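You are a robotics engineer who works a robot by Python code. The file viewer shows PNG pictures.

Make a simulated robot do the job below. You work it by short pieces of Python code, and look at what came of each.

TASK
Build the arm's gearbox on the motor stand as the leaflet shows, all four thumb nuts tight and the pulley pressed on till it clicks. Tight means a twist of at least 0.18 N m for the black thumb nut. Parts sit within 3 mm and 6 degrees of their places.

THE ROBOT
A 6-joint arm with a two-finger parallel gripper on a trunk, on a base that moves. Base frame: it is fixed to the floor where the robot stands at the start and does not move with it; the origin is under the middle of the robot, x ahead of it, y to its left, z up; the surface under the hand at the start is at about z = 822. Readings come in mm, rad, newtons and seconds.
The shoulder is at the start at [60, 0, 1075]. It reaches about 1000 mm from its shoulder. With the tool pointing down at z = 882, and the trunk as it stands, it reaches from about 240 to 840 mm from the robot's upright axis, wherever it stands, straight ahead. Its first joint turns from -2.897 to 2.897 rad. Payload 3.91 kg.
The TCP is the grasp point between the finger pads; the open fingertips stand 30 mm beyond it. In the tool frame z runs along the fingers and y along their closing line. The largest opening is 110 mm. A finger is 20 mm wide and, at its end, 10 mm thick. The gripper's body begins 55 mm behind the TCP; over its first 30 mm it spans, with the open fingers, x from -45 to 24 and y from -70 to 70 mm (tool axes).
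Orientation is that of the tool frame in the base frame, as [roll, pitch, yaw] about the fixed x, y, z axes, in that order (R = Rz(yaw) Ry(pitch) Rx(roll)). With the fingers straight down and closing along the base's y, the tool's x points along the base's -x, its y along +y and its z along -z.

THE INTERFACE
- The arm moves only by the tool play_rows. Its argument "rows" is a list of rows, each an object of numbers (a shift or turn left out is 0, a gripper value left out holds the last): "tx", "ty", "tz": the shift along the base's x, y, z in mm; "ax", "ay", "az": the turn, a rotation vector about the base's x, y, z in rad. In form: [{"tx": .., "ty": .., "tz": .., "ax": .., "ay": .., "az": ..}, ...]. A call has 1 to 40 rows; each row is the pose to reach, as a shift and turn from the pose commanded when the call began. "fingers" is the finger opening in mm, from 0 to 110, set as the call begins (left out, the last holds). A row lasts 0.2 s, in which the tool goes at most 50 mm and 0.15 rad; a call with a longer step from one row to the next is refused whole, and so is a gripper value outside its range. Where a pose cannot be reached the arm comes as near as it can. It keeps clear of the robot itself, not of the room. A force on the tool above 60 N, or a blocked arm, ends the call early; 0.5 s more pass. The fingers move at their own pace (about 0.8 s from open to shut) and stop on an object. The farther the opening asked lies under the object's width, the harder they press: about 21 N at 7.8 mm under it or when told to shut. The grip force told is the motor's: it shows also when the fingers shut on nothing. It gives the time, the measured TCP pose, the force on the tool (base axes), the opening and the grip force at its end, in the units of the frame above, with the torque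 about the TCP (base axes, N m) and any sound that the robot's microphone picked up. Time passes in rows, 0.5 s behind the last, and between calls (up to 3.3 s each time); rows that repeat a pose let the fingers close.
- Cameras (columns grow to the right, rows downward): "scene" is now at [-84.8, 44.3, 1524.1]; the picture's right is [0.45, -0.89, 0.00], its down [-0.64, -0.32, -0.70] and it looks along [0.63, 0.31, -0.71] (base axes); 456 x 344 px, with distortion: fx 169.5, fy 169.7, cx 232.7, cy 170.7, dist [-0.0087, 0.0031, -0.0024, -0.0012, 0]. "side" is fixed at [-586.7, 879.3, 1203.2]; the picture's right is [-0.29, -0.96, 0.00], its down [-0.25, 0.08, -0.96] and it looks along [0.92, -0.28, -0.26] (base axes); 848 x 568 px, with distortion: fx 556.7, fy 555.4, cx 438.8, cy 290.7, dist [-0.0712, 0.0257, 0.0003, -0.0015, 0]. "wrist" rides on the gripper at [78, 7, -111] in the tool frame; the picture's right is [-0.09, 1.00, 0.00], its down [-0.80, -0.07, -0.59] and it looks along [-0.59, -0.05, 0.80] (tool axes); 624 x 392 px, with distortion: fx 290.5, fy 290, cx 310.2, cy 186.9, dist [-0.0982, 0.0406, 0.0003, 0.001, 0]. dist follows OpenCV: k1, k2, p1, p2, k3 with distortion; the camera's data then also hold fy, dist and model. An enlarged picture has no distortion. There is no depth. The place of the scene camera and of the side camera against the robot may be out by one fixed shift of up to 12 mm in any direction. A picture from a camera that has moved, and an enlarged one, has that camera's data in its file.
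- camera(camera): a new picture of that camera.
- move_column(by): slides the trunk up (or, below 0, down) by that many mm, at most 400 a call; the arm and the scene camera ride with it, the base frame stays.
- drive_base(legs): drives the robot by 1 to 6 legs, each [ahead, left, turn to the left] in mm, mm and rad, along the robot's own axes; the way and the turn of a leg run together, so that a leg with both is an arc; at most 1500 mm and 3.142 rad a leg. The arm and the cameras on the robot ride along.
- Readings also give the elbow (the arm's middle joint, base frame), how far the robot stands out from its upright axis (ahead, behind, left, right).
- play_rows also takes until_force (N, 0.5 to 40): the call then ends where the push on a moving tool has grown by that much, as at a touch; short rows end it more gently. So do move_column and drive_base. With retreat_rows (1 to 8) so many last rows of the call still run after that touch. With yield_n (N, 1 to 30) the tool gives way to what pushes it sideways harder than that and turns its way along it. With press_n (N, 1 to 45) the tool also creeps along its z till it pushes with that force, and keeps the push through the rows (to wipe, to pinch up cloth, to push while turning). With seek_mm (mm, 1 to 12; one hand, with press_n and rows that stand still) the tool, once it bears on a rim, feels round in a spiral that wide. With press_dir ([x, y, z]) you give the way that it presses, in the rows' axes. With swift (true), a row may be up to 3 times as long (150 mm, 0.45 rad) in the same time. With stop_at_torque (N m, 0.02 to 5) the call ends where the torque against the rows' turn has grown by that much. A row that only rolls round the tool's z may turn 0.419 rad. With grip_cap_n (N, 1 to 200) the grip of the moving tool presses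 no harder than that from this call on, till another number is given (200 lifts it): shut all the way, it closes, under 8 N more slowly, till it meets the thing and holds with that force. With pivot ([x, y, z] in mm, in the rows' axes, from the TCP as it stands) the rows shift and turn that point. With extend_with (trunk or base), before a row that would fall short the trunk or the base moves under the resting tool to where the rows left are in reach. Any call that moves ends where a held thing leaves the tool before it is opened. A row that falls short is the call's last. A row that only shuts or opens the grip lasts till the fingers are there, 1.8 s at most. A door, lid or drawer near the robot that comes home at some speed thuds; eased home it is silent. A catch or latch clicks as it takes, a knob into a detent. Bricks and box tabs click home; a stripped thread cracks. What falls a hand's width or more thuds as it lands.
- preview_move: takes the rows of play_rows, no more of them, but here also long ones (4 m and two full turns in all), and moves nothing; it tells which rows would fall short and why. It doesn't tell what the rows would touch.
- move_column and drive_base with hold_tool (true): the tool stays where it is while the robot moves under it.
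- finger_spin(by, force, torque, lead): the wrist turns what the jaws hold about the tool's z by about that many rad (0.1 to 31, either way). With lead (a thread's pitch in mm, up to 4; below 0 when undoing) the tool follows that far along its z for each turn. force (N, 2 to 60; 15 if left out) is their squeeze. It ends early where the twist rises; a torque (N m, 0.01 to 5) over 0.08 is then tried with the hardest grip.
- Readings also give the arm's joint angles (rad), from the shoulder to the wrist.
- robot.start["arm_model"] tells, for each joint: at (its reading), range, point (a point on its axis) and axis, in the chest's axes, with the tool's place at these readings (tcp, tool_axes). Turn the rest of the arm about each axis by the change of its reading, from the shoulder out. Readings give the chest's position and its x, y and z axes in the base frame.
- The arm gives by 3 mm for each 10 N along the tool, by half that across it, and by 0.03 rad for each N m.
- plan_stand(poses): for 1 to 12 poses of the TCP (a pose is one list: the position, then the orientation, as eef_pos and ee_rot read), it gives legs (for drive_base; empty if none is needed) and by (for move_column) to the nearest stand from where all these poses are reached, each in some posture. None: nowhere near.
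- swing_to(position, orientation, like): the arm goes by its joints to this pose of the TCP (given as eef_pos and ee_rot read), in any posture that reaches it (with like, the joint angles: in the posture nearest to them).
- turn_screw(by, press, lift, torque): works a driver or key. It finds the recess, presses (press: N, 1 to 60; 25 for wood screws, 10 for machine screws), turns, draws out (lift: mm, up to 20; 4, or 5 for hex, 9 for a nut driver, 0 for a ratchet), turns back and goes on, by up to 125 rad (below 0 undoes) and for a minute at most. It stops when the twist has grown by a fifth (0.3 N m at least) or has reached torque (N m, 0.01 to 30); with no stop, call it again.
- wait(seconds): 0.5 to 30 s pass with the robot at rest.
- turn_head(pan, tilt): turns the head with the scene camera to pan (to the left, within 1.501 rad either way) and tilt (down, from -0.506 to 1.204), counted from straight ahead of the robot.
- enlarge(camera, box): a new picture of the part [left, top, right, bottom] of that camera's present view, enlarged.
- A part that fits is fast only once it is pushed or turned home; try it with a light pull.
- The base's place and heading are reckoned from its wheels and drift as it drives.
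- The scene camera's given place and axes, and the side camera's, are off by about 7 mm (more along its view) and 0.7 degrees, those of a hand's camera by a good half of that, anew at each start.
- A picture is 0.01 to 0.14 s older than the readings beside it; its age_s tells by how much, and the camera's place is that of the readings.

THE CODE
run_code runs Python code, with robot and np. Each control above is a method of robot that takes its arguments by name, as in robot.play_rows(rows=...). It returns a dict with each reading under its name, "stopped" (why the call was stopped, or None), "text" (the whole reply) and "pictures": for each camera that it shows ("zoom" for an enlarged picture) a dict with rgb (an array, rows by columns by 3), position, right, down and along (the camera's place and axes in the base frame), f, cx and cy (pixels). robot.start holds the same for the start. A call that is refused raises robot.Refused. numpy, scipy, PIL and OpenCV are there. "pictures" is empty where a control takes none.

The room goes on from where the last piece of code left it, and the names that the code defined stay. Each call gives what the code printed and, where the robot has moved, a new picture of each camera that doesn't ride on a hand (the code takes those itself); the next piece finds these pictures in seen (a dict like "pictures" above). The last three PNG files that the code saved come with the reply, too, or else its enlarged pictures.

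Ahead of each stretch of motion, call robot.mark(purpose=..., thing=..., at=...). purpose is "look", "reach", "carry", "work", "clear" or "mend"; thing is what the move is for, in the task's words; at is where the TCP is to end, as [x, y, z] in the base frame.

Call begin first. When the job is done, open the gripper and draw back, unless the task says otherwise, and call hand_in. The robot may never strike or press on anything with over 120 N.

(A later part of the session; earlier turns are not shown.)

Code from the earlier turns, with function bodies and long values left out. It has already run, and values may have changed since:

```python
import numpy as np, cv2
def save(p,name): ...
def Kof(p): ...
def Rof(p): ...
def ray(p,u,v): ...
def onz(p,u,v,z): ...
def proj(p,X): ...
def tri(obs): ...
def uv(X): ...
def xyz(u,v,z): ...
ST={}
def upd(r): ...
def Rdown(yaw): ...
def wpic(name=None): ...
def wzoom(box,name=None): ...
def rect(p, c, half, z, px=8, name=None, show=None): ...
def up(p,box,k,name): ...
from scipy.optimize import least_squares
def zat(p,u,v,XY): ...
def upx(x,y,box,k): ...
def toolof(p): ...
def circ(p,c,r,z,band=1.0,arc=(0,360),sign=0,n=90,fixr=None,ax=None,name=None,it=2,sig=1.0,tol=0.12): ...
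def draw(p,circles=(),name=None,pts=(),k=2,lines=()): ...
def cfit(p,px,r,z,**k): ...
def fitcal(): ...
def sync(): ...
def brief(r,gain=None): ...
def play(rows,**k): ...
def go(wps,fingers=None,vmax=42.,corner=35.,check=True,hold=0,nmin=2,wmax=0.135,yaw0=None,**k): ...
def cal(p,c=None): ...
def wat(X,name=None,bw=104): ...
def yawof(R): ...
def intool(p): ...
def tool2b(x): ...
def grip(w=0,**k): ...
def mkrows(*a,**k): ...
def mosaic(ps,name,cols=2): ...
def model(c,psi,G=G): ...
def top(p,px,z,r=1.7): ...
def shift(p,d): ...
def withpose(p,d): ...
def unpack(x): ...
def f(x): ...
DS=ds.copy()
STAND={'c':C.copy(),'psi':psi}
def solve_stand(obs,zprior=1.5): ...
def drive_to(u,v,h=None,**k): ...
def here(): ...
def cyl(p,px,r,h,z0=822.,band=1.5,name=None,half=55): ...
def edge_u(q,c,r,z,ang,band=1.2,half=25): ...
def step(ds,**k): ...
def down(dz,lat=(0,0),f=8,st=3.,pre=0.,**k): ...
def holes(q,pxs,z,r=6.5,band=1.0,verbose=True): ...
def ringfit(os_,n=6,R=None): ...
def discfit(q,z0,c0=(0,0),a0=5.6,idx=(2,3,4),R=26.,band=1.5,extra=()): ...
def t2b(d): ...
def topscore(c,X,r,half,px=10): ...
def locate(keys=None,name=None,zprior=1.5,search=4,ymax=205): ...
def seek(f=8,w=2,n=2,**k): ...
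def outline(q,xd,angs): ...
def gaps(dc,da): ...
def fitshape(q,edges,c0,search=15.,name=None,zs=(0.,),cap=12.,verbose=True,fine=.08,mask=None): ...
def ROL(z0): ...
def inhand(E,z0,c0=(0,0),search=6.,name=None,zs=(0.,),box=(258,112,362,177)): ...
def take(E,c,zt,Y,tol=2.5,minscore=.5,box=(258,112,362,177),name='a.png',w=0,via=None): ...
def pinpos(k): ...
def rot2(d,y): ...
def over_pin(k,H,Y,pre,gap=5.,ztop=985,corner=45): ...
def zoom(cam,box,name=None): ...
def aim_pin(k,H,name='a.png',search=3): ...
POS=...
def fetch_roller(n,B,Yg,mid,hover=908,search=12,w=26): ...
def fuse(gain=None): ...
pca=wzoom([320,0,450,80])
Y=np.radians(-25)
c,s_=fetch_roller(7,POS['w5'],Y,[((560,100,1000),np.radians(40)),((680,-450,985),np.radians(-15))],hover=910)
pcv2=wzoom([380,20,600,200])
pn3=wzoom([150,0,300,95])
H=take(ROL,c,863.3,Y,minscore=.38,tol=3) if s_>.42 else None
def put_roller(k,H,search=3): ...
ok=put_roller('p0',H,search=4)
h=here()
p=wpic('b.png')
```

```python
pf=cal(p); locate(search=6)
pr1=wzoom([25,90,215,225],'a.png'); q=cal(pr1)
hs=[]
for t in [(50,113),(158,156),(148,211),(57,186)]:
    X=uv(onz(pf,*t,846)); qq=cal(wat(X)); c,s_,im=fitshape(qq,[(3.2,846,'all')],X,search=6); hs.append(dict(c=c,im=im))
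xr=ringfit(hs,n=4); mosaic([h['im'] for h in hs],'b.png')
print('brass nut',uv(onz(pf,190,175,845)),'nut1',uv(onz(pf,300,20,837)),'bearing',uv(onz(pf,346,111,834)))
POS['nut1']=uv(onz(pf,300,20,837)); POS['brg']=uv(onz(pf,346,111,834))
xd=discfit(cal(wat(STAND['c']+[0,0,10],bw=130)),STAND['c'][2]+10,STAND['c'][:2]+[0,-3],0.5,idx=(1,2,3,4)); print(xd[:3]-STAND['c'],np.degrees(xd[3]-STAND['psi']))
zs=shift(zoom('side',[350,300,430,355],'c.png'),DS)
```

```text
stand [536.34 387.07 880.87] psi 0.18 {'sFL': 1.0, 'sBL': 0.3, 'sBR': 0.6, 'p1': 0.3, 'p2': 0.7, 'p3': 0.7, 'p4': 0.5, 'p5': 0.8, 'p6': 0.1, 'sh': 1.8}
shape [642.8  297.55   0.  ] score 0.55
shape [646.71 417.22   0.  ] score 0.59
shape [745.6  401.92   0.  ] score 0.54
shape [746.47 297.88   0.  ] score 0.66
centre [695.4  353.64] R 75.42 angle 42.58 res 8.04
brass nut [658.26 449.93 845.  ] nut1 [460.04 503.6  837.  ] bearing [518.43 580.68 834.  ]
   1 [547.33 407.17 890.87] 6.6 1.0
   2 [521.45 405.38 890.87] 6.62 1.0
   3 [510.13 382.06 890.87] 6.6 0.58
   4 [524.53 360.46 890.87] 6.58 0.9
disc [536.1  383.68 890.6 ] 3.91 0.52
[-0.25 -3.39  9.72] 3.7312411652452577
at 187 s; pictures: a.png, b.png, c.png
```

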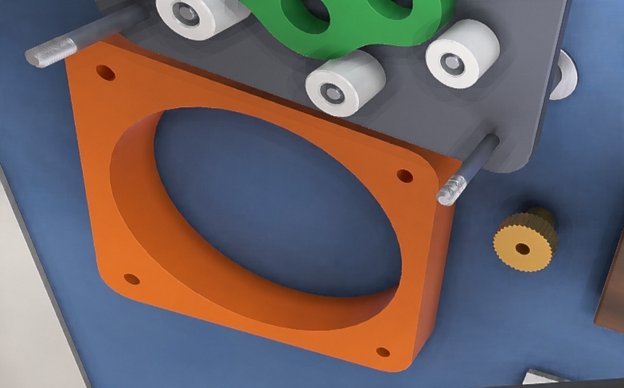

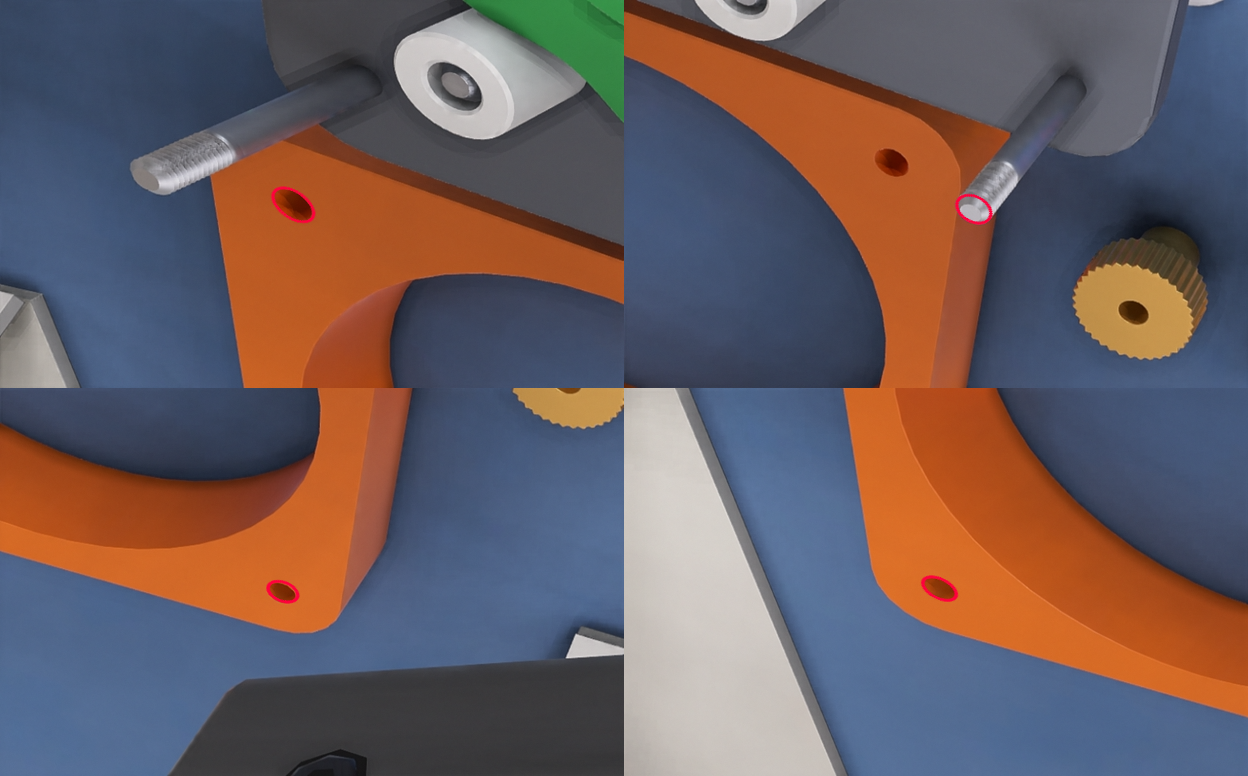

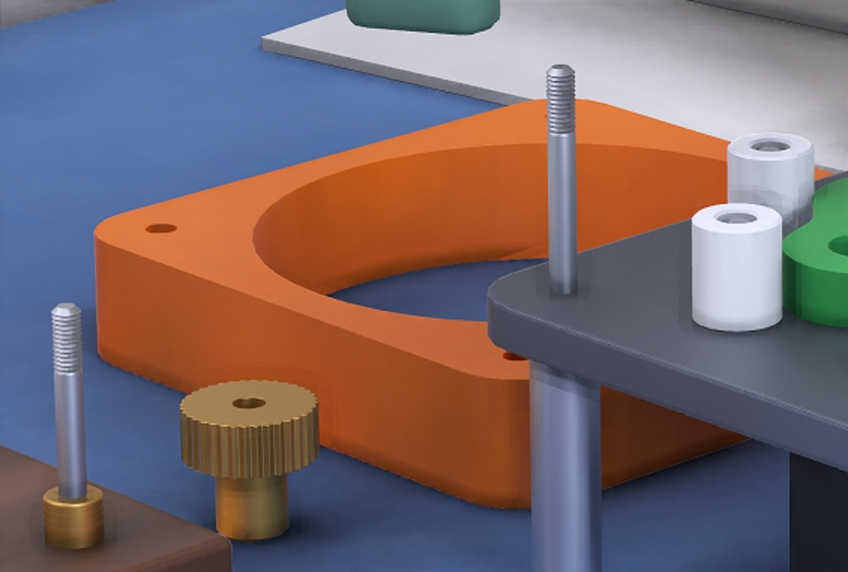

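```python
RC=np.array([694.2,349.7]); Y=np.radians(0.3)
B=RC+rot2((0,60),Y)
r=go([((640,450,990),np.radians(8)),((*B,915),Y)],corner=50)
p=wpic('a.png')
def ringpose(q_of,c0,a0,z0,idx=range(4),r=3.1,search=3,name=None,free=False,zsig=2.):
    obs=[];ims=[]
    for i in idx:
        a=a0+np.radians(45+90*i); X=np.array([c0[0]+73.54*np.cos(a),c0[1]+73.54*np.sin(a),z0]); q=q_of(X); c,s_,im=fitshape(q,[(r,z0,'all')],X,search=search,verbose=False,fine=.05)
        print('  hole',i,c[:2],round(float(s_),2)); px=proj(q,xyz(c[0],c[1],z0))[0]; x,y=int(np.clip(px[0],0,623)),int(np.clip(px[1],0,387)); ims.append(np.pad(im,((70,70),(70,70),(0,0)))[y:y+140,x:x+140])
        if s_>.3: obs.append((i,q,px))
    if name: mosaic(ims,name,cols=4)
    def ff(x): return np.r_[np.concatenate([proj(q,xyz(x[0]+73.54*np.cos(x[3]+np.radians(45+90*i)),x[1]+73.54*np.sin(x[3]+np.radians(45+90*i)),x[2]))[0]-px for i,q,px in obs]),(x[2]-z0)/zsig]
    s=least_squares(ff,[*c0,z0,a0],x_scale=[1,1,1,.02]); print('square',s.x[:3],round(np.degrees(s.x[3]),2),np.abs(s.fun).max().round(2)); return s.x
xr=ringpose(lambda X:cal(wat(X)),RC,Y,846,idx=(1,2,3),name='b.png')
```

```text
t 189.3 uvz [694.71 410.14 915.62] inn [2.46 1.33 1.85] yaw 0.33 tilt [-0.0003, -0.0005] F [ 0.26 -0.37  0.  ] T [ 0.02 -0.02 -0.02] w 26.1 gf 0.1 stop None
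  hole 1 [642.98 401.78] 0.62
  hole 2 [642.92 298.08] 0.6
  hole 3 [746.82 298.07] 0.62
square [695.03 349.79 845.59] 0.01 0.54
at 189 s; pictures: scene, side, a.png, b.png
```

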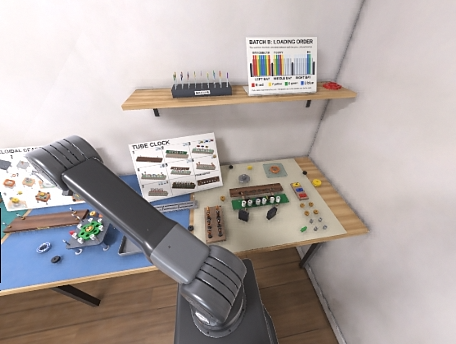

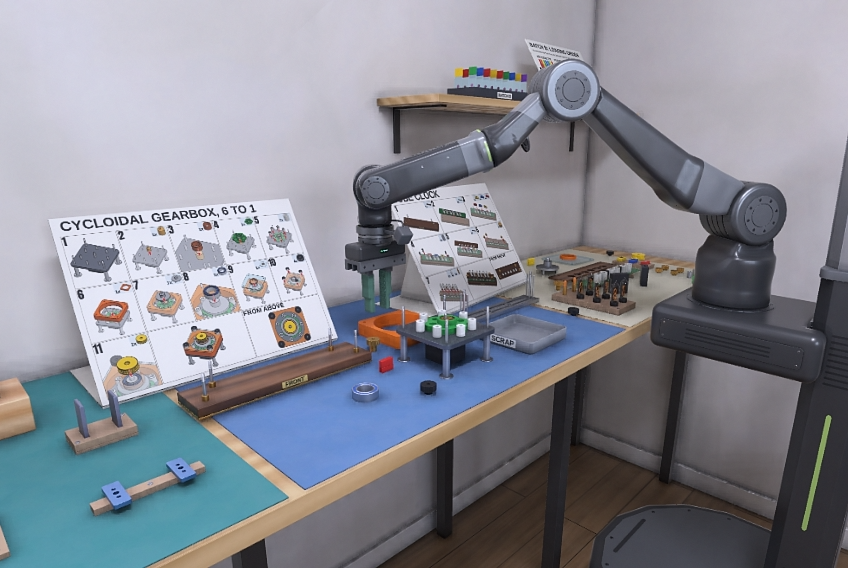

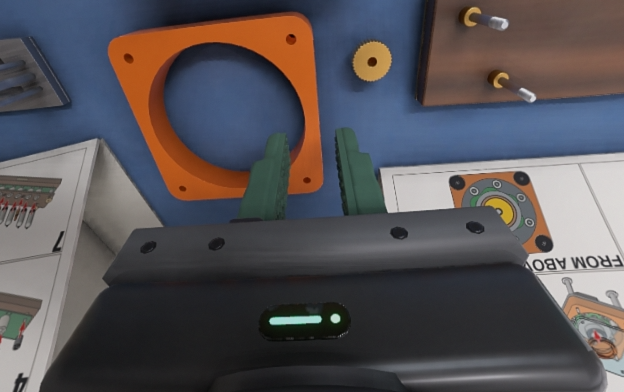

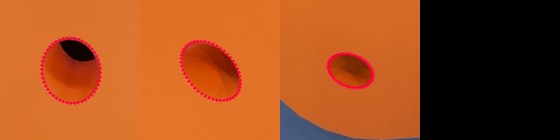

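```python
q=cal(wat((695,410,846))); ri=edge_u(q,xr[:2],55.5,xr[2],100,band=2,half=6); ro=edge_u(q,xr[:2],65,xr[2],90,band=2,half=1); print(ri,ro)
wall=(np.sqrt(ri**2-100)+ro)/2; Y=xr[3]; B=xr[:2]+rot2((0,wall),Y)
r=go([((*B,888),Y),((*B,857),Y)],vmax=22)
xh=ringpose(lambda X:intool(wat(here()+[*t2b(X[:2]),X[2]])),(0,-wall),0,846-857,idx=(0,1,2,3),name='b.png'); p=wpic('a.png')
```

```text
55.416666666666664 65.25
t 190.8 uvz [694.97 409.58 856.82] inn [-0.23 -0.35 -0.72] yaw 0.03 tilt [-0.0002, 0.0002] F [-0.19  0.9   0.3 ] T [-0.01 -0.02 -0.04] w 26.1 gf 0.1 stop None
  hole 0 [51.15 -5.68] 0.04
  hole 1 [-49.75  -7.48] 0.5
  hole 2 [ -49.4  -112.83] 0.58
  hole 3 [  54.8  -114.58] 0.31
square [  2.03 -59.93  -9.7 ] -0.37 9.86
at 191 s; pictures: scene, side, b.png, a.png
```

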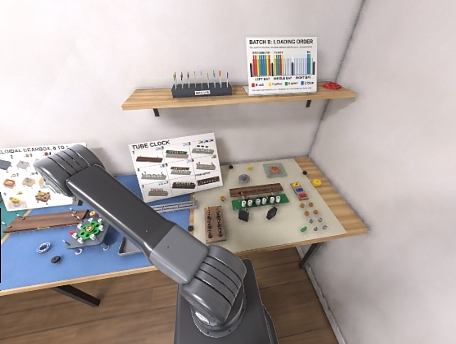

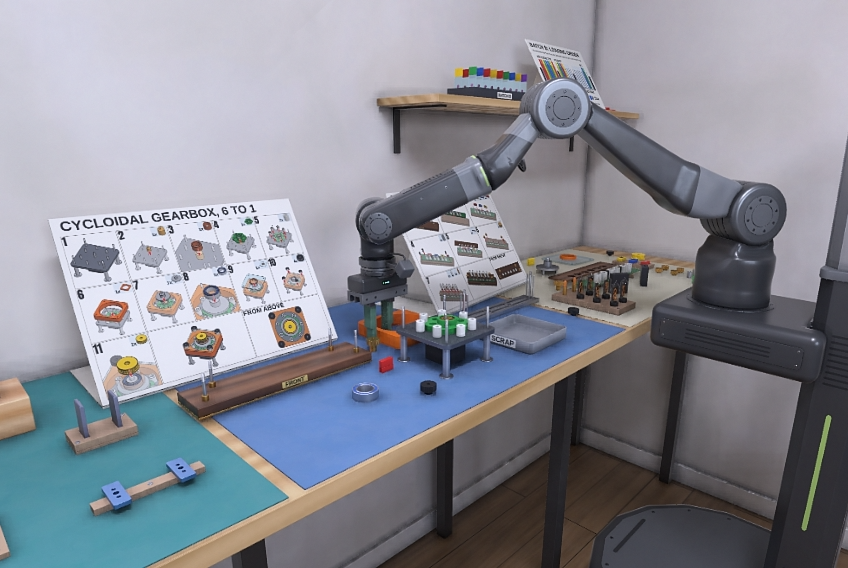

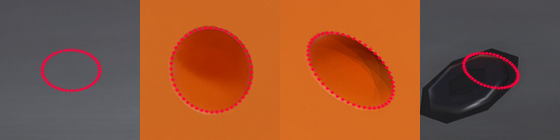

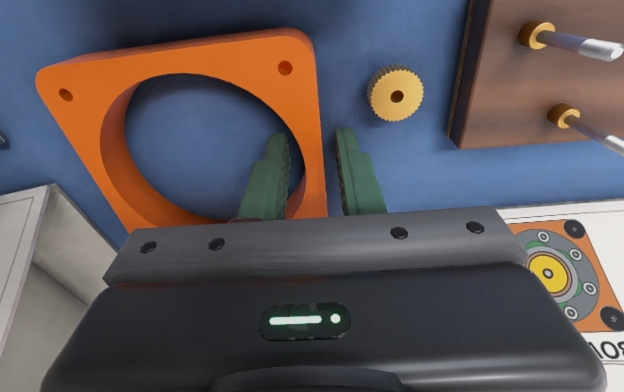

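```python
def ringhand(c0,z0,a0=0.,name=None,search=3): return ringpose(lambda X:intool(wat(here()+[*t2b(X[:2]),X[2]])),c0,a0,z0,idx=(1,2),name=name,search=search)
xh=ringhand((2,-60),-10)
d=t2b((xh[0],xh[1]+wall)); r=step([(d[0],d[1],0,xh[3])]*2)
r=grip(0)
xh0=ringhand((0,-60),-10,name='b.png'); p=wpic('a.png')
```

```text
hole 1 [-50.   -7.3] 0.54
  hole 2 [ -49.65 -111.95] 0.58
square [  1.98 -59.04  -9.2 ] 0.19 0.4
t 191.3 uvz [696.92 410.61 856.76] inn [-0.13  0.96 -0.32] yaw 0.23 tilt [-0.0008, 0.0009] F [ 0.04 -0.14  0.5 ] T [-0.03  0.01 -0.01] w 26.1 gf 0.1 stop None
t 192.0 uvz [696.87 410.78 856.69] inn [-0.26  0.85 -0.34] yaw 0.25 tilt [-0.0013, 0.0012] F [0.88 0.78 0.6 ] T [0.01 0.   0.02] w 10.1 gf 21.7 stop None
    ['mean force: [0.02, 0.15, -0.27]']
  hole 1 [-52.5  -7.9] 0.54
  hole 2 [ -52.2  -112.35] 0.57
square [ -0.48 -59.69  -9.45] 0.16 0.28
at 192 s; pictures: scene, side, b.png, a.png
```

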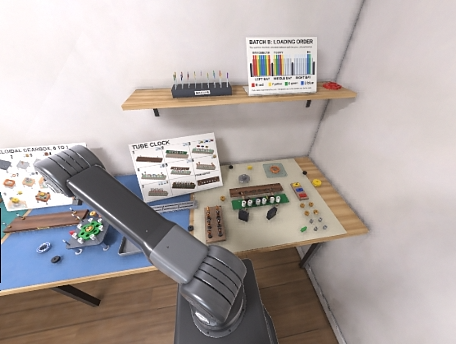

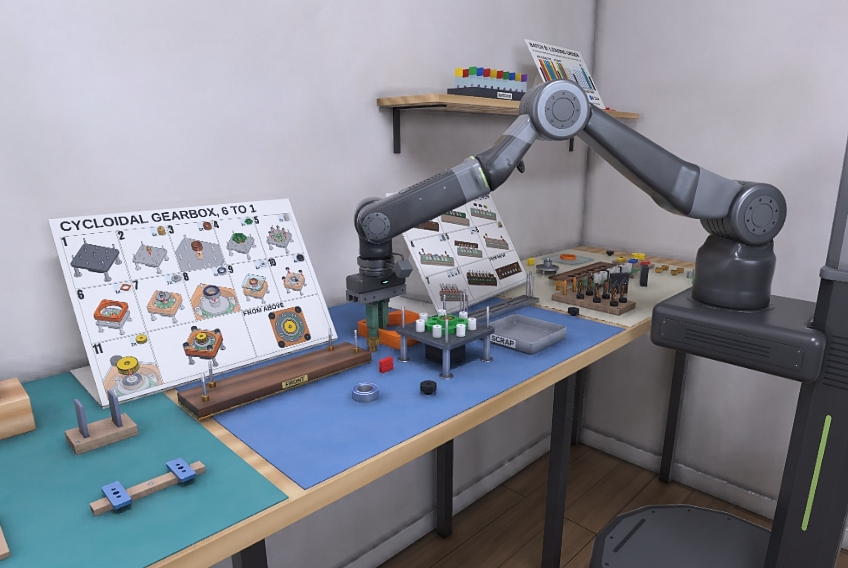

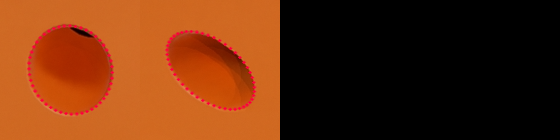

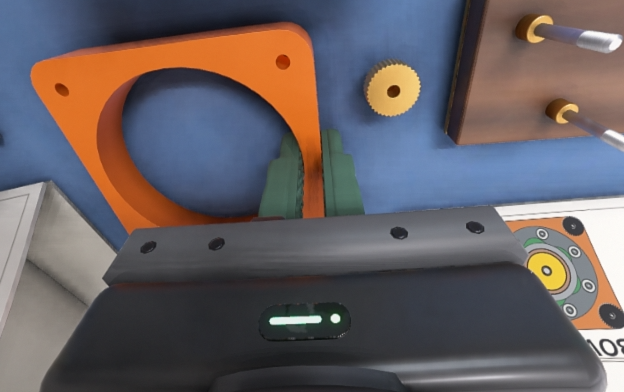

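```python
Y=STAND['psi']-xh0[3]+np.radians(.2); T=STAND['c'][:2]-rot2(xh0[:2],Y)
robot.mark(purpose='carry',thing='orange ring housing',at=xyz(*T,916).tolist())
h=here(); r=go([((h[0],h[1],990),Y),((*T,990),Y),((*T,968),Y)],corner=35,vmax=32)
p=wpic('a.png'); xh=ringhand((0,-60),-10,name='b.png')
zs=shift(zoom('side',[380,265,515,360],'c.png'),DS)
```

```text
t 194.9 uvz [536.46 446.91 968.23] inn [-0.71  0.74  1.13] yaw 0.21 tilt [0.0003, -0.0004] F [-0.09  0.05 -1.1 ] T [0.09 0.01 0.  ] w 10.0 gf 20.8 stop None
  hole 1 [-52.5   -7.95] 0.65
  hole 2 [ -52.25 -112.15] 0.65
square [ -0.43 -59.8   -9.75] 0.14 0.12
at 195 s; pictures: scene, side, a.png, b.png, c.png
```

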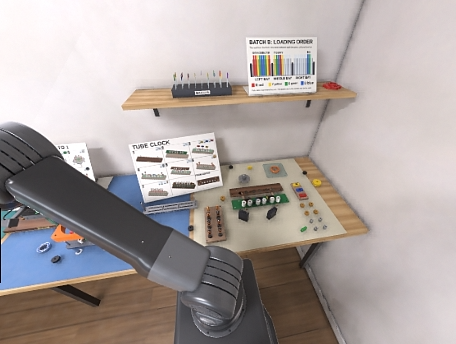

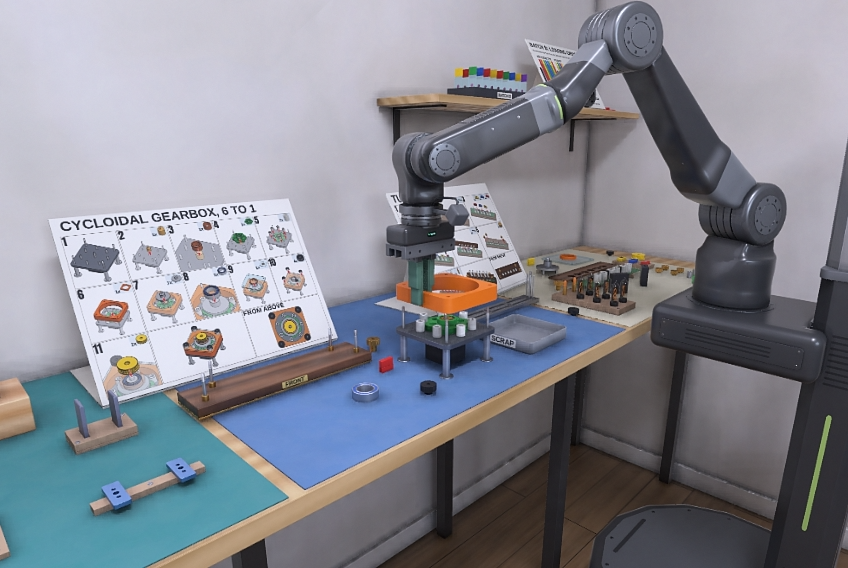

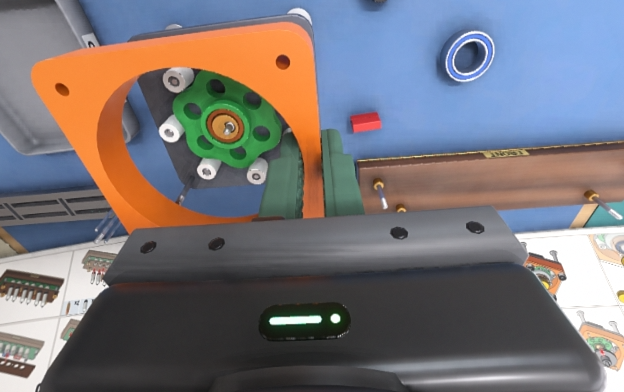

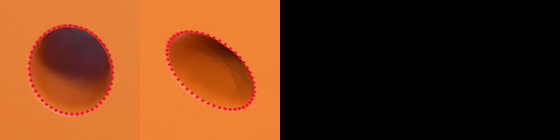

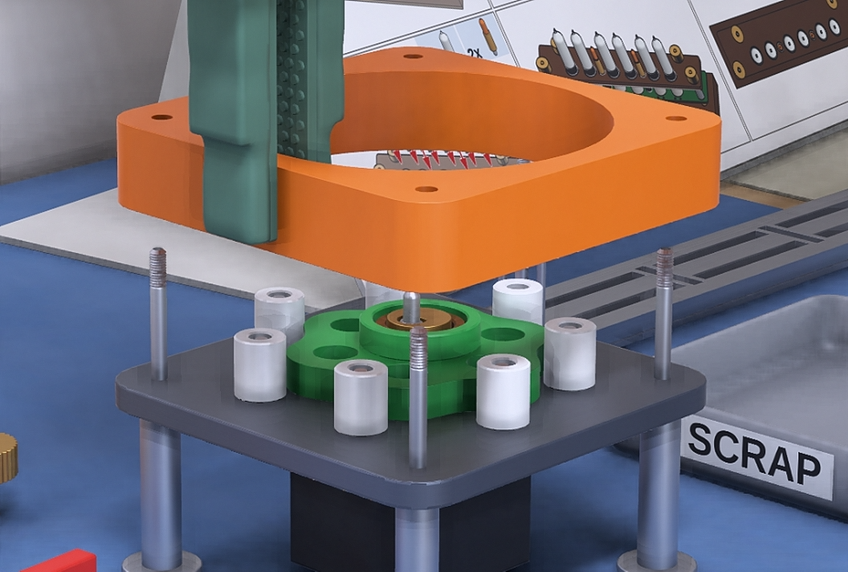

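```python
locate(['p0','p6','p5','p4','sh','sBR','p3'],name='b.png')
Y=STAND['psi']-xh[3]; T=STAND['c'][:2]-rot2(xh[:2],Y); print(T-here()[:2],np.degrees(Y))
zt=STAND['c'][2]+39.2+2.5+24-xh[2]
r=go([((*T,zt),Y)],vmax=8)
locate(['p0','p6','p5','p4','sh','sBR','p3','p1'],name='b.png',search=2)
Y2=STAND['psi']-xh[3]; T=STAND['c'][:2]-rot2(xh[:2],yawof(ST['R'])); print('left',T-here()[:2],np.degrees(Y2-yawof(ST['R'])),'gap',here()[2]+xh[2]-24-STAND['c'][2]-39.2)
zs=shift(zoom('side',[385,275,510,355],'c.png'),DS)
```

```text
stand [538.4  387.57 879.7 ] psi 0.53 {'p0': 0.1, 'p6': 0.5, 'p5': 1.5, 'p4': 0.1, 'sh': 1.1}
[1.97 0.46] 0.39133214757399154
t 196.1 uvz [538.22 447.51 955.29] inn [-0.99  0.72  0.68] yaw 0.42 tilt [0.0002, -0.0002] F [-0.83  0.56 -1.8 ] T [ 0.05  0.02 -0.02] w 10.0 gf 20.9 stop None
stand [538.35 387.9  880.18] psi 0.2 {'p0': 0.1, 'p6': 0.4, 'p5': 0.5, 'p4': 0.4, 'sh': 1.4}
left [0.12 0.19] -0.3594643257384003 gap 2.1572375512906063
at 196 s; pictures: scene, side, b.png, c.png
```

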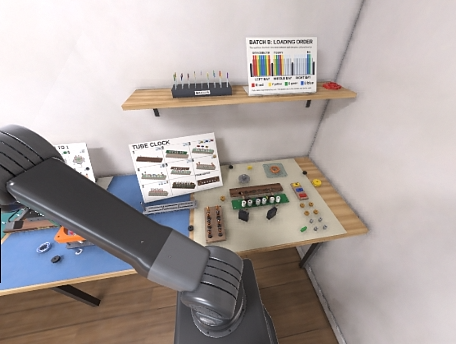

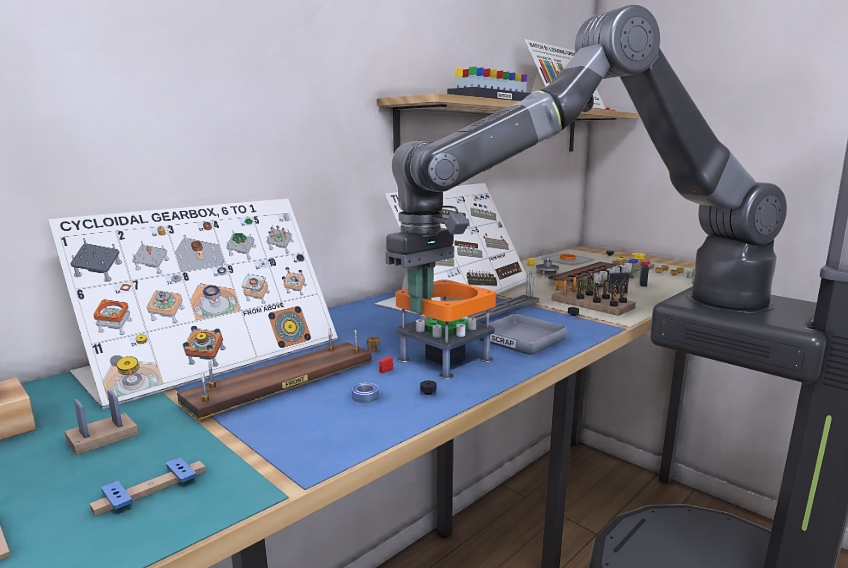

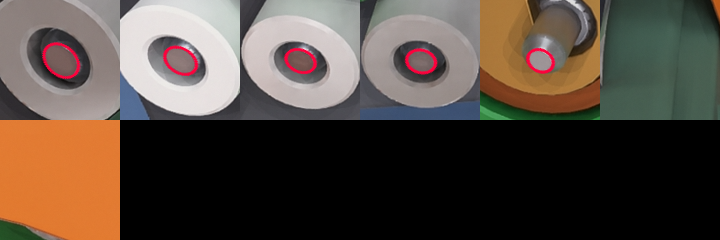

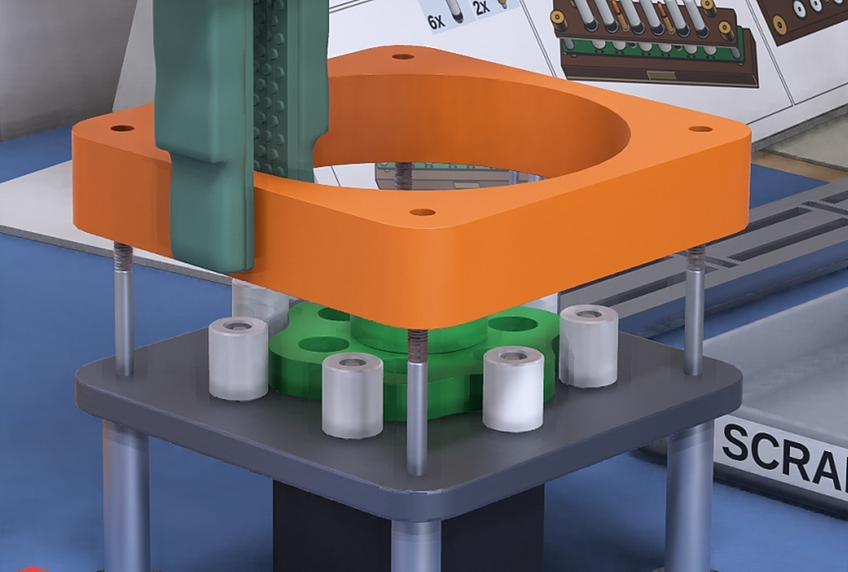

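```python
da=np.radians(-.35); lat=(0.6,0.2)
ds=[(*lat,0,da)]*2+[(*lat,-dz,da) for dz in [2,4,6,9,13,17,21,25,29,33,37,40,42.5]]
r=step(ds,until_force=12); print('height',here()[2]+xh[2]-24-STAND['c'][2])
zs=shift(zoom('side',[385,285,510,365],'c.png'),DS); p=wpic('a.png')
```

```text
t 198.4 uvz [537.57 447.76 944.61] inn [-1.25  0.05 31.81] yaw 0.08 tilt [0.0004, -0.0006] F [ 0.12 -1.66  0.9 ] T [0.02 0.1  0.02] w 10.0 gf 20.8 stop stopped in row 9: the force on the tool changed by as much as was asked; the commanded pose now lies on the row's line, as far along as the tool got
    ["stopped in row 9: the force on the tool changed by as much as was asked; the commanded pose now lies on the row's line, as far along as the tool got"]
height 30.66978890007863
at 198 s; pictures: scene, side, c.png, a.png
```

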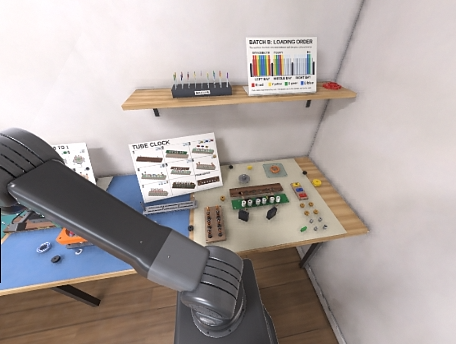

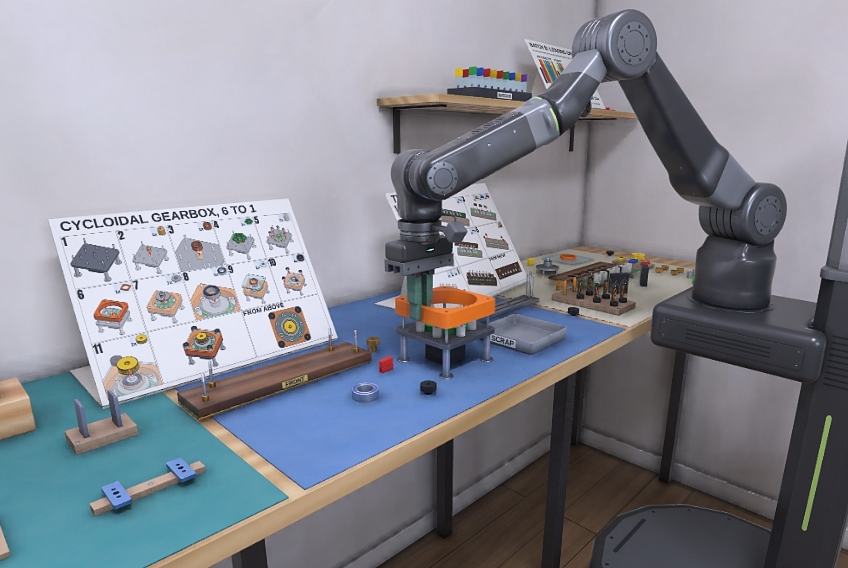

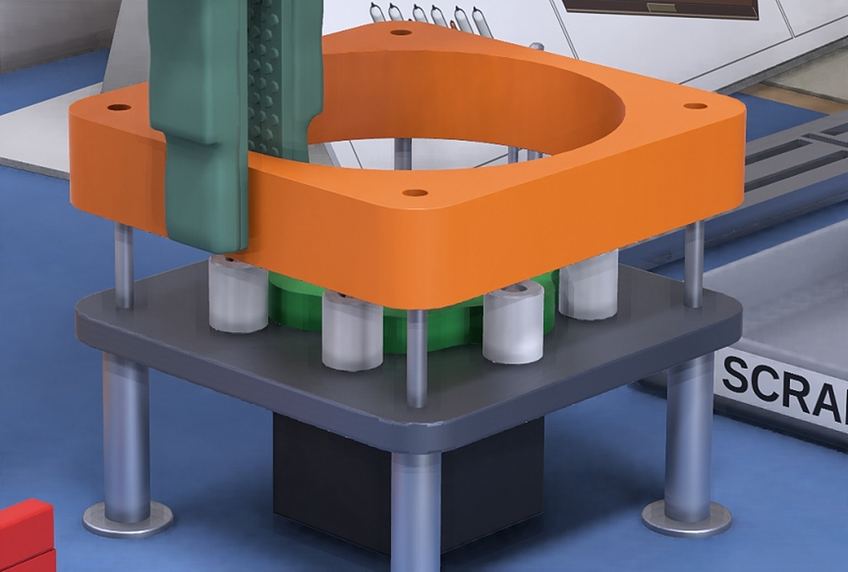

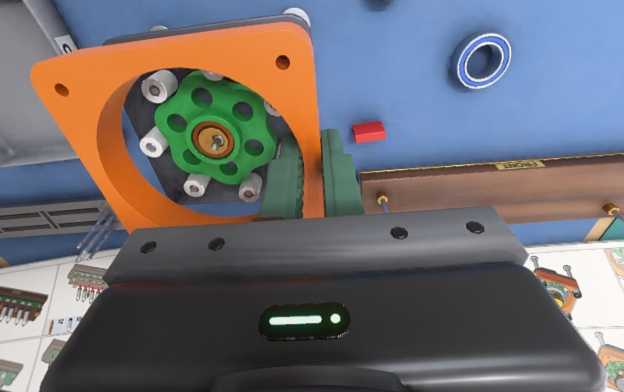

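```python
r=down(32,(-0.35,-0.45),f=14,st=3); print('height',here()[2]+xh[2]-24-STAND['c'][2])
zs=shift(zoom('side',[385,285,510,365],'c.png'),DS)
```

```text
t 201.4 uvz [537.44 447.69 914.33] inn [0.43 0.75 3.44] yaw 0.09 tilt [0.0015, -0.001] F [ 0.64 -2.17  6.4 ] T [0.03 0.02 0.03] w 10.0 gf 20.7 stop None
height 0.39179737656991165
at 201 s; pictures: scene, side, c.png
```

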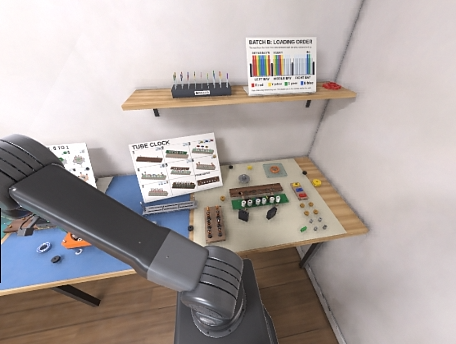

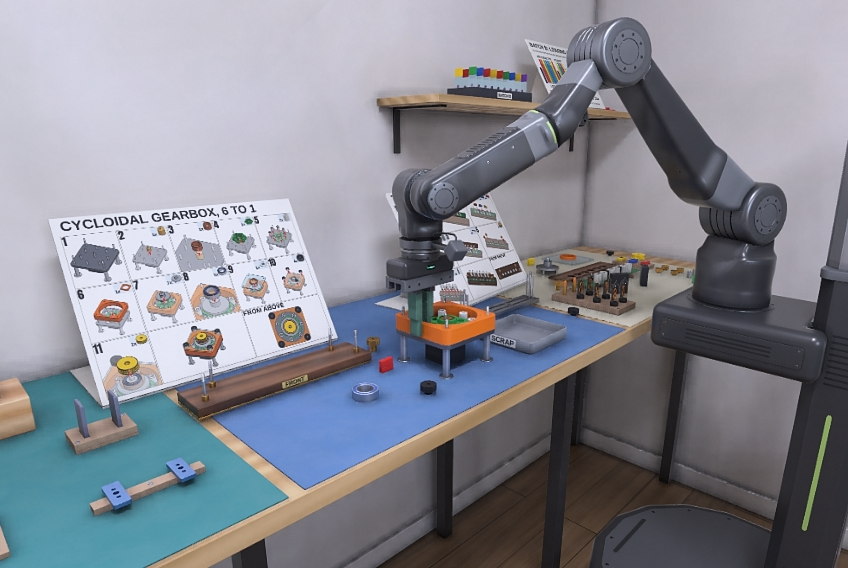

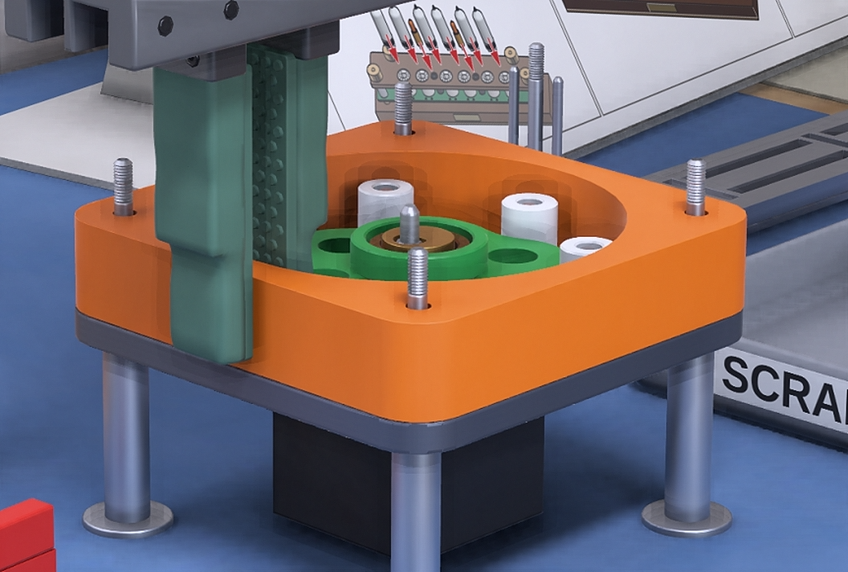

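```python
zk=shift(zoom('side',[525,248,573,282],'a.png'),DS)
zk2=zoom('scene',[225,160,290,205],'b.png')
zl=zoom('side',[140,275,200,325],'c.png')
```

```text
at 201 s; pictures: a.png, b.png, c.png
```

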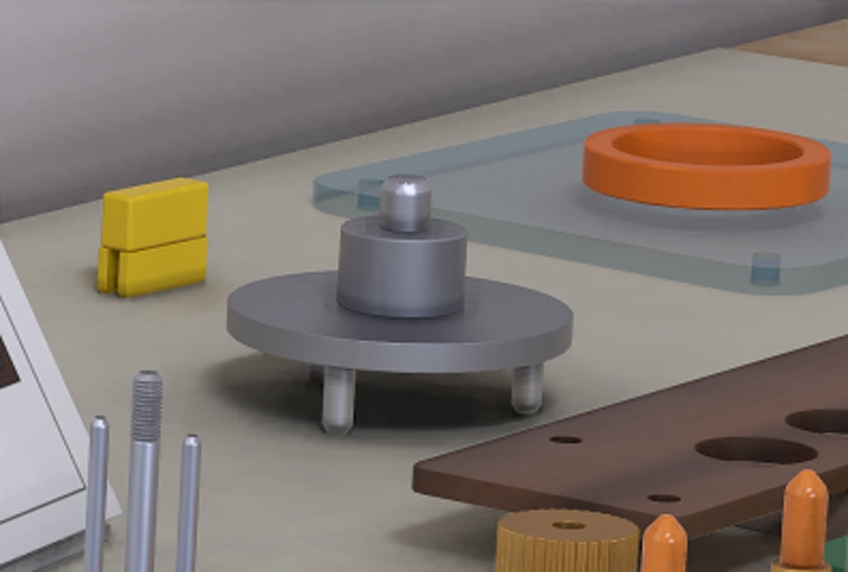

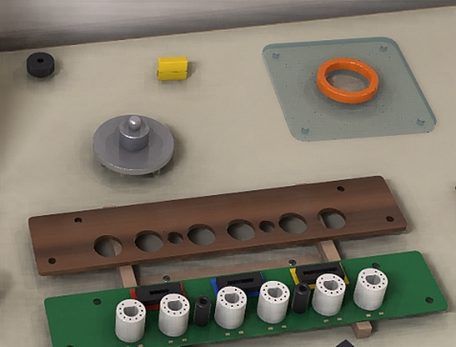

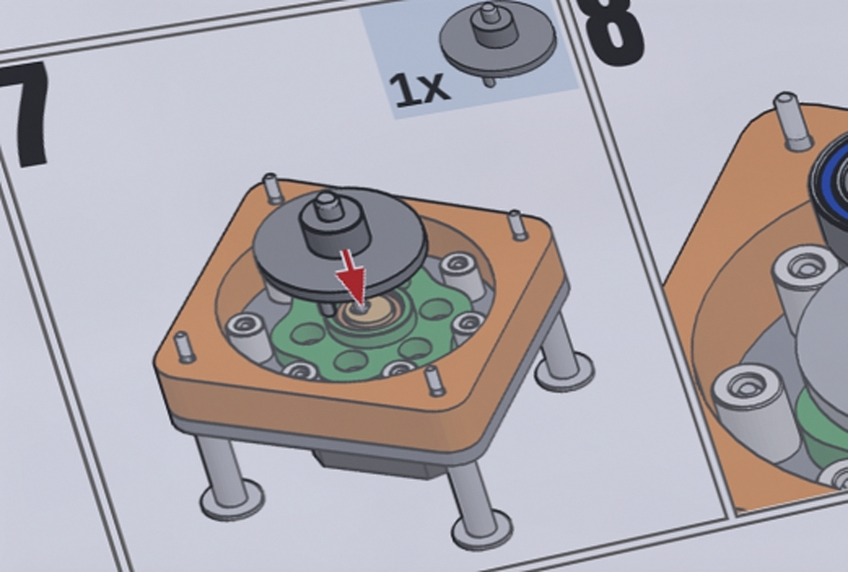

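```python
q=cal(pca); o=circ(q,uv(onz(q,325,10,842))[:2],33,842,band=5,arc=(-70,50)); print(o)
XY=xyz(*o['c']); sc_=zk['f']/((XY-zk['position'])@zk['along']); print('px/mm',sc_)
print('plate r',347/2/sc_,'hub r',128/2/sc_,'spigot r',51/2/sc_)
n=(zk['position']-XY); n[2]=0; n/=np.linalg.norm(n)
z0=zat(zk,338,431,XY+n*23)
print('plate bottom',zat(zk,400,372,XY+n*33)-z0,'top',zat(zk,400,342,XY+n*33)-z0,'hub foot',zat(zk,401,317,XY+n*12.4)-z0,'hub top',zat(zk,403,240,XY+n*12.4)-z0,'spigot top',zat(zk,405,178,XY)-z0)
robot.mark(purpose='clear',thing='orange ring housing',at=xyz(*here()[:2],995).tolist())
grip(17)
h=here(); go([((h[0],h[1],975),0)],vmax=35)
B=o['c'][:2]; Y=np.radians(15)
robot.mark(purpose='reach',thing='output carrier',at=xyz(*B,875).tolist())
r=go([((h[0],h[1]-30,1000),0),((620,-250,1005),np.radians(10)),((*B,935),Y)],fingers=42,corner=80)
p=wpic('a.png'); pk=wat((*B,842),'b.png',bw=150)
```

```text
{'c': array([ 796.74, -311.06,  842.  ]), 'r': np.float64(34.17564576530143), 'rms': 0.06553338086306991, 'inl': 1.0, 'px': array([316.25, -42.49])}
px/mm 4.9979164731694805
plate r 34.714465704140345 hub r 12.805336052247736 spigot r 5.102126083317457
plate bottom 14.76596484291099 top 20.778712442890424 hub foot 21.357523264489146 hub top 36.931596607185156 spigot top 46.966803614744094
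t 202.6 uvz [537.41 447.87 914.93] inn [-0.09  0.56  1.81] yaw 0.09 tilt [0.0022, -0.0017] F [-1.15 -1.08 -1.1 ] T [-0.03 -0.03  0.  ] w 17.1 gf 0.2 stop None
    ['mean force: [0.25, 0.21, -0.02]']
t 203.9 uvz [537.66 448.23 970.28] inn [ 0.25  0.36 -4.72] yaw 0.02 tilt [0.0002, -0.0003] F [-0.03 -0.89 -0.7 ] T [-0.04 -0.    0.01] w 17.1 gf 0.1 stop None
t 209.8 uvz [ 798.13 -311.95  936.  ] inn [ 2.78 -1.78  2.01] yaw 15.03 tilt [-0.0004, -0.0] F [-0.61  0.56 -0.2 ] T [-0.01  0.    0.01] w 41.9 gf 0.0 stop None
at 210 s; pictures: scene, side, a.png, b.png
```

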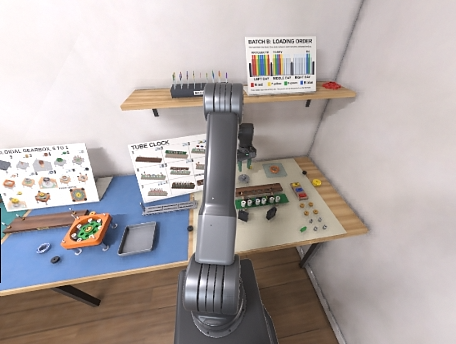

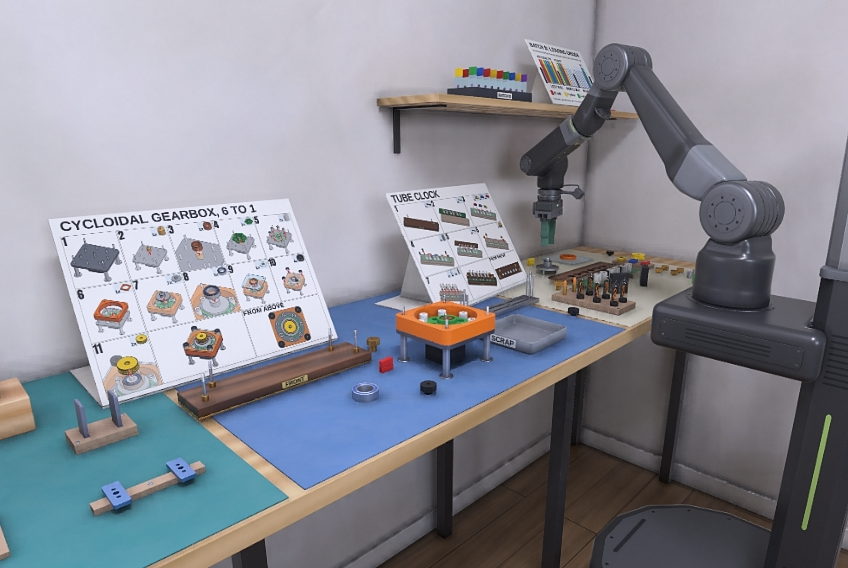

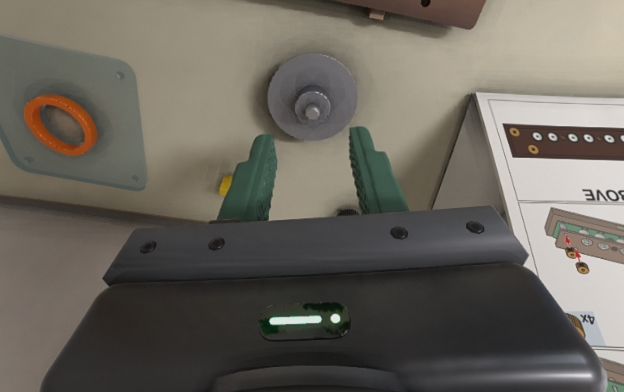

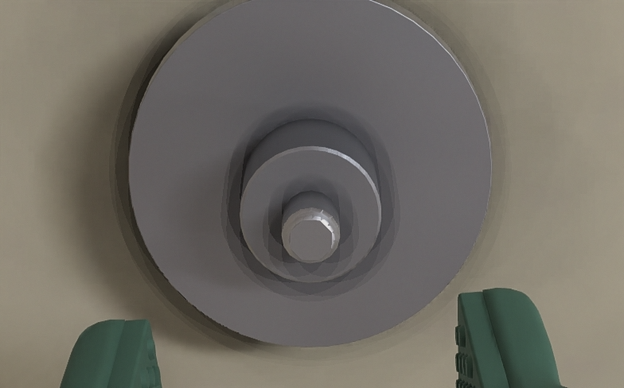

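```python
def CAR(z0): return [(34,z0+21,'far',110),(12.45,z0+36.6,'all'),(12.45,z0+21,'near',60)]
c,s_,_=fitshape(cal(pk),CAR(822),B,search=8,name='b.png',zs=np.arange(-2,2.1,.5))
print(circ(cal(pk),c,12.4,858.6,band=.6),circ(cal(pk),c,34,843,band=1,arc=(-110,130)))
H=take(CAR,c,876,Y,minscore=.3,tol=3.2,box=(215,75,415,200),via=905); print(H)
```

```text
shape [ 794.46 -312.11   -1.  ] score 0.5
{'c': array([ 794.08, -312.17,  858.6 ]), 'r': np.float64(12.418166646987402), 'rms': 0.062392167634220286, 'inl': 1.0, 'px': array([310.01, 216.18])} {'c': array([ 794.25, -312.18,  843.  ]), 'r': np.float64(33.69614240642504), 'rms': 0.10574711189422162, 'inl': 1.0, 'px': array([309.4 , 185.11])}
t 211.2 uvz [ 794.26 -312.03  875.93] inn [-0.58  0.26 -0.22] yaw 15.02 tilt [-0.0004, -0.0] F [ 0.24  0.44 -0.1 ] T [-0.    0.04  0.02] w 41.9 gf 0.1 stop None
shape [-0.16 -1.2   0.  ] score 0.36
t 212.3 uvz [ 794.27 -311.94  876.07] inn [0.03 0.34 0.56] yaw 15.05 tilt [-0.0006, 0.0001] F [-0.97  0.3  -0.1 ] T [ 0.01 -0.    0.01] w 24.0 gf 20.8 stop None
    ['mean force: [0.19, 0.46, -0.09]']
shape [ 0.12 -0.04  0.  ] score 0.37
[  0.12  -0.04 -53.93]
at 212 s; pictures: scene, side, b.png, a.png
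```

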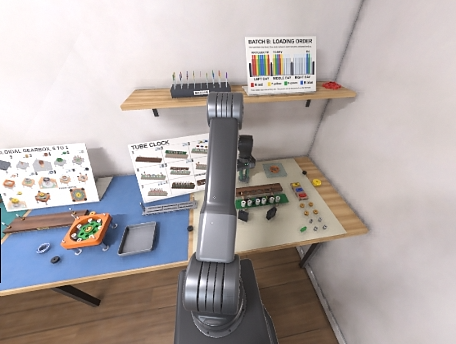

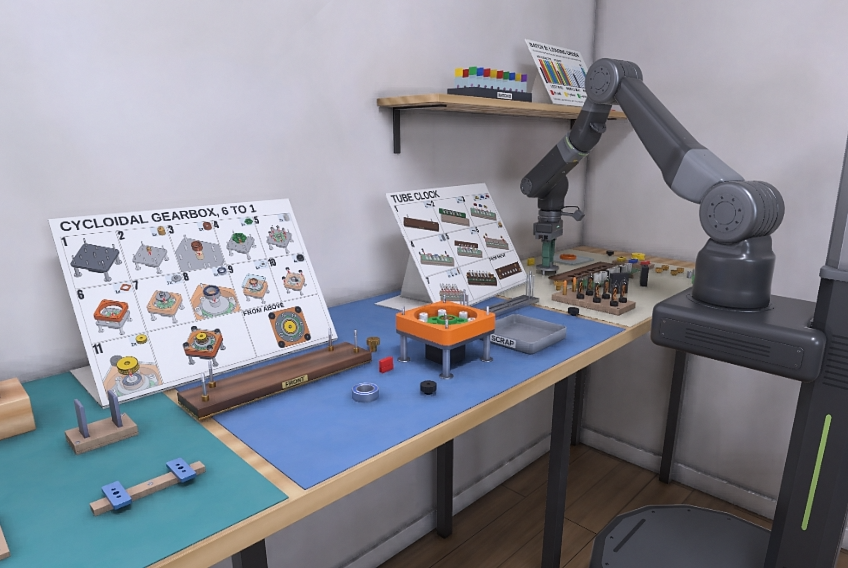

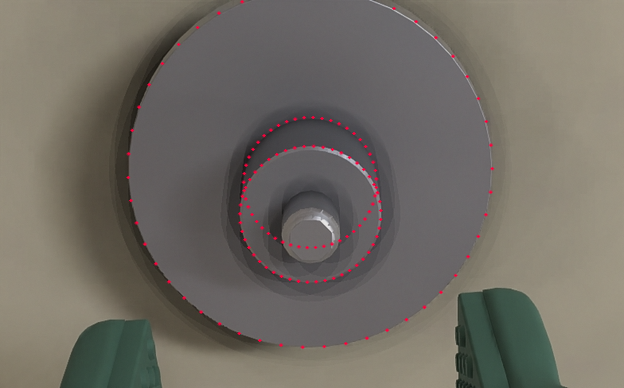

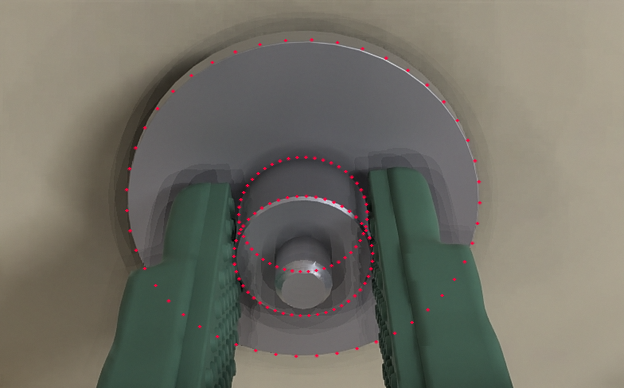

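```python
def CAR(z0): return [(33.8,z0+21,'near',80),(12.42,z0+36.6,'all'),(33.8,z0+15,'near',50)]
Y=np.radians(-18); T=STAND['c'][:2]
robot.mark(purpose='carry',thing='output carrier',at=xyz(*T,938).tolist())
h=here(); r=go([((h[0]-3,h[1],975),np.radians(15)),((620,-240,1015),np.radians(8)),((*T,1015),Y),((*T,975),Y)],corner=60)
p=wpic('a.png'); locate(name='b.png',search=5)
zs=shift(zoom('side',[410,280,485,335],'c.png'),DS)
```

```text
t 218.3 uvz [538.4  387.91 975.41] inn [0.25 0.04 2.04] yaw -17.95 tilt [0.0001, 0.0007] F [ 0.49  0.07 -0.6 ] T [-0.    0.01  0.01] w 24.0 gf 20.9 stop None
stand [537.98 387.78 880.2 ] psi 0.31 {'sFR': 1.5, 'sFL': 1.5, 'sBL': 0.2, 'p0': 0.3, 'p1': 0.7, 'p2': 0.3, 'p3': 0.4}
at 218 s; pictures: scene, side, a.png, b.png, c.png
```

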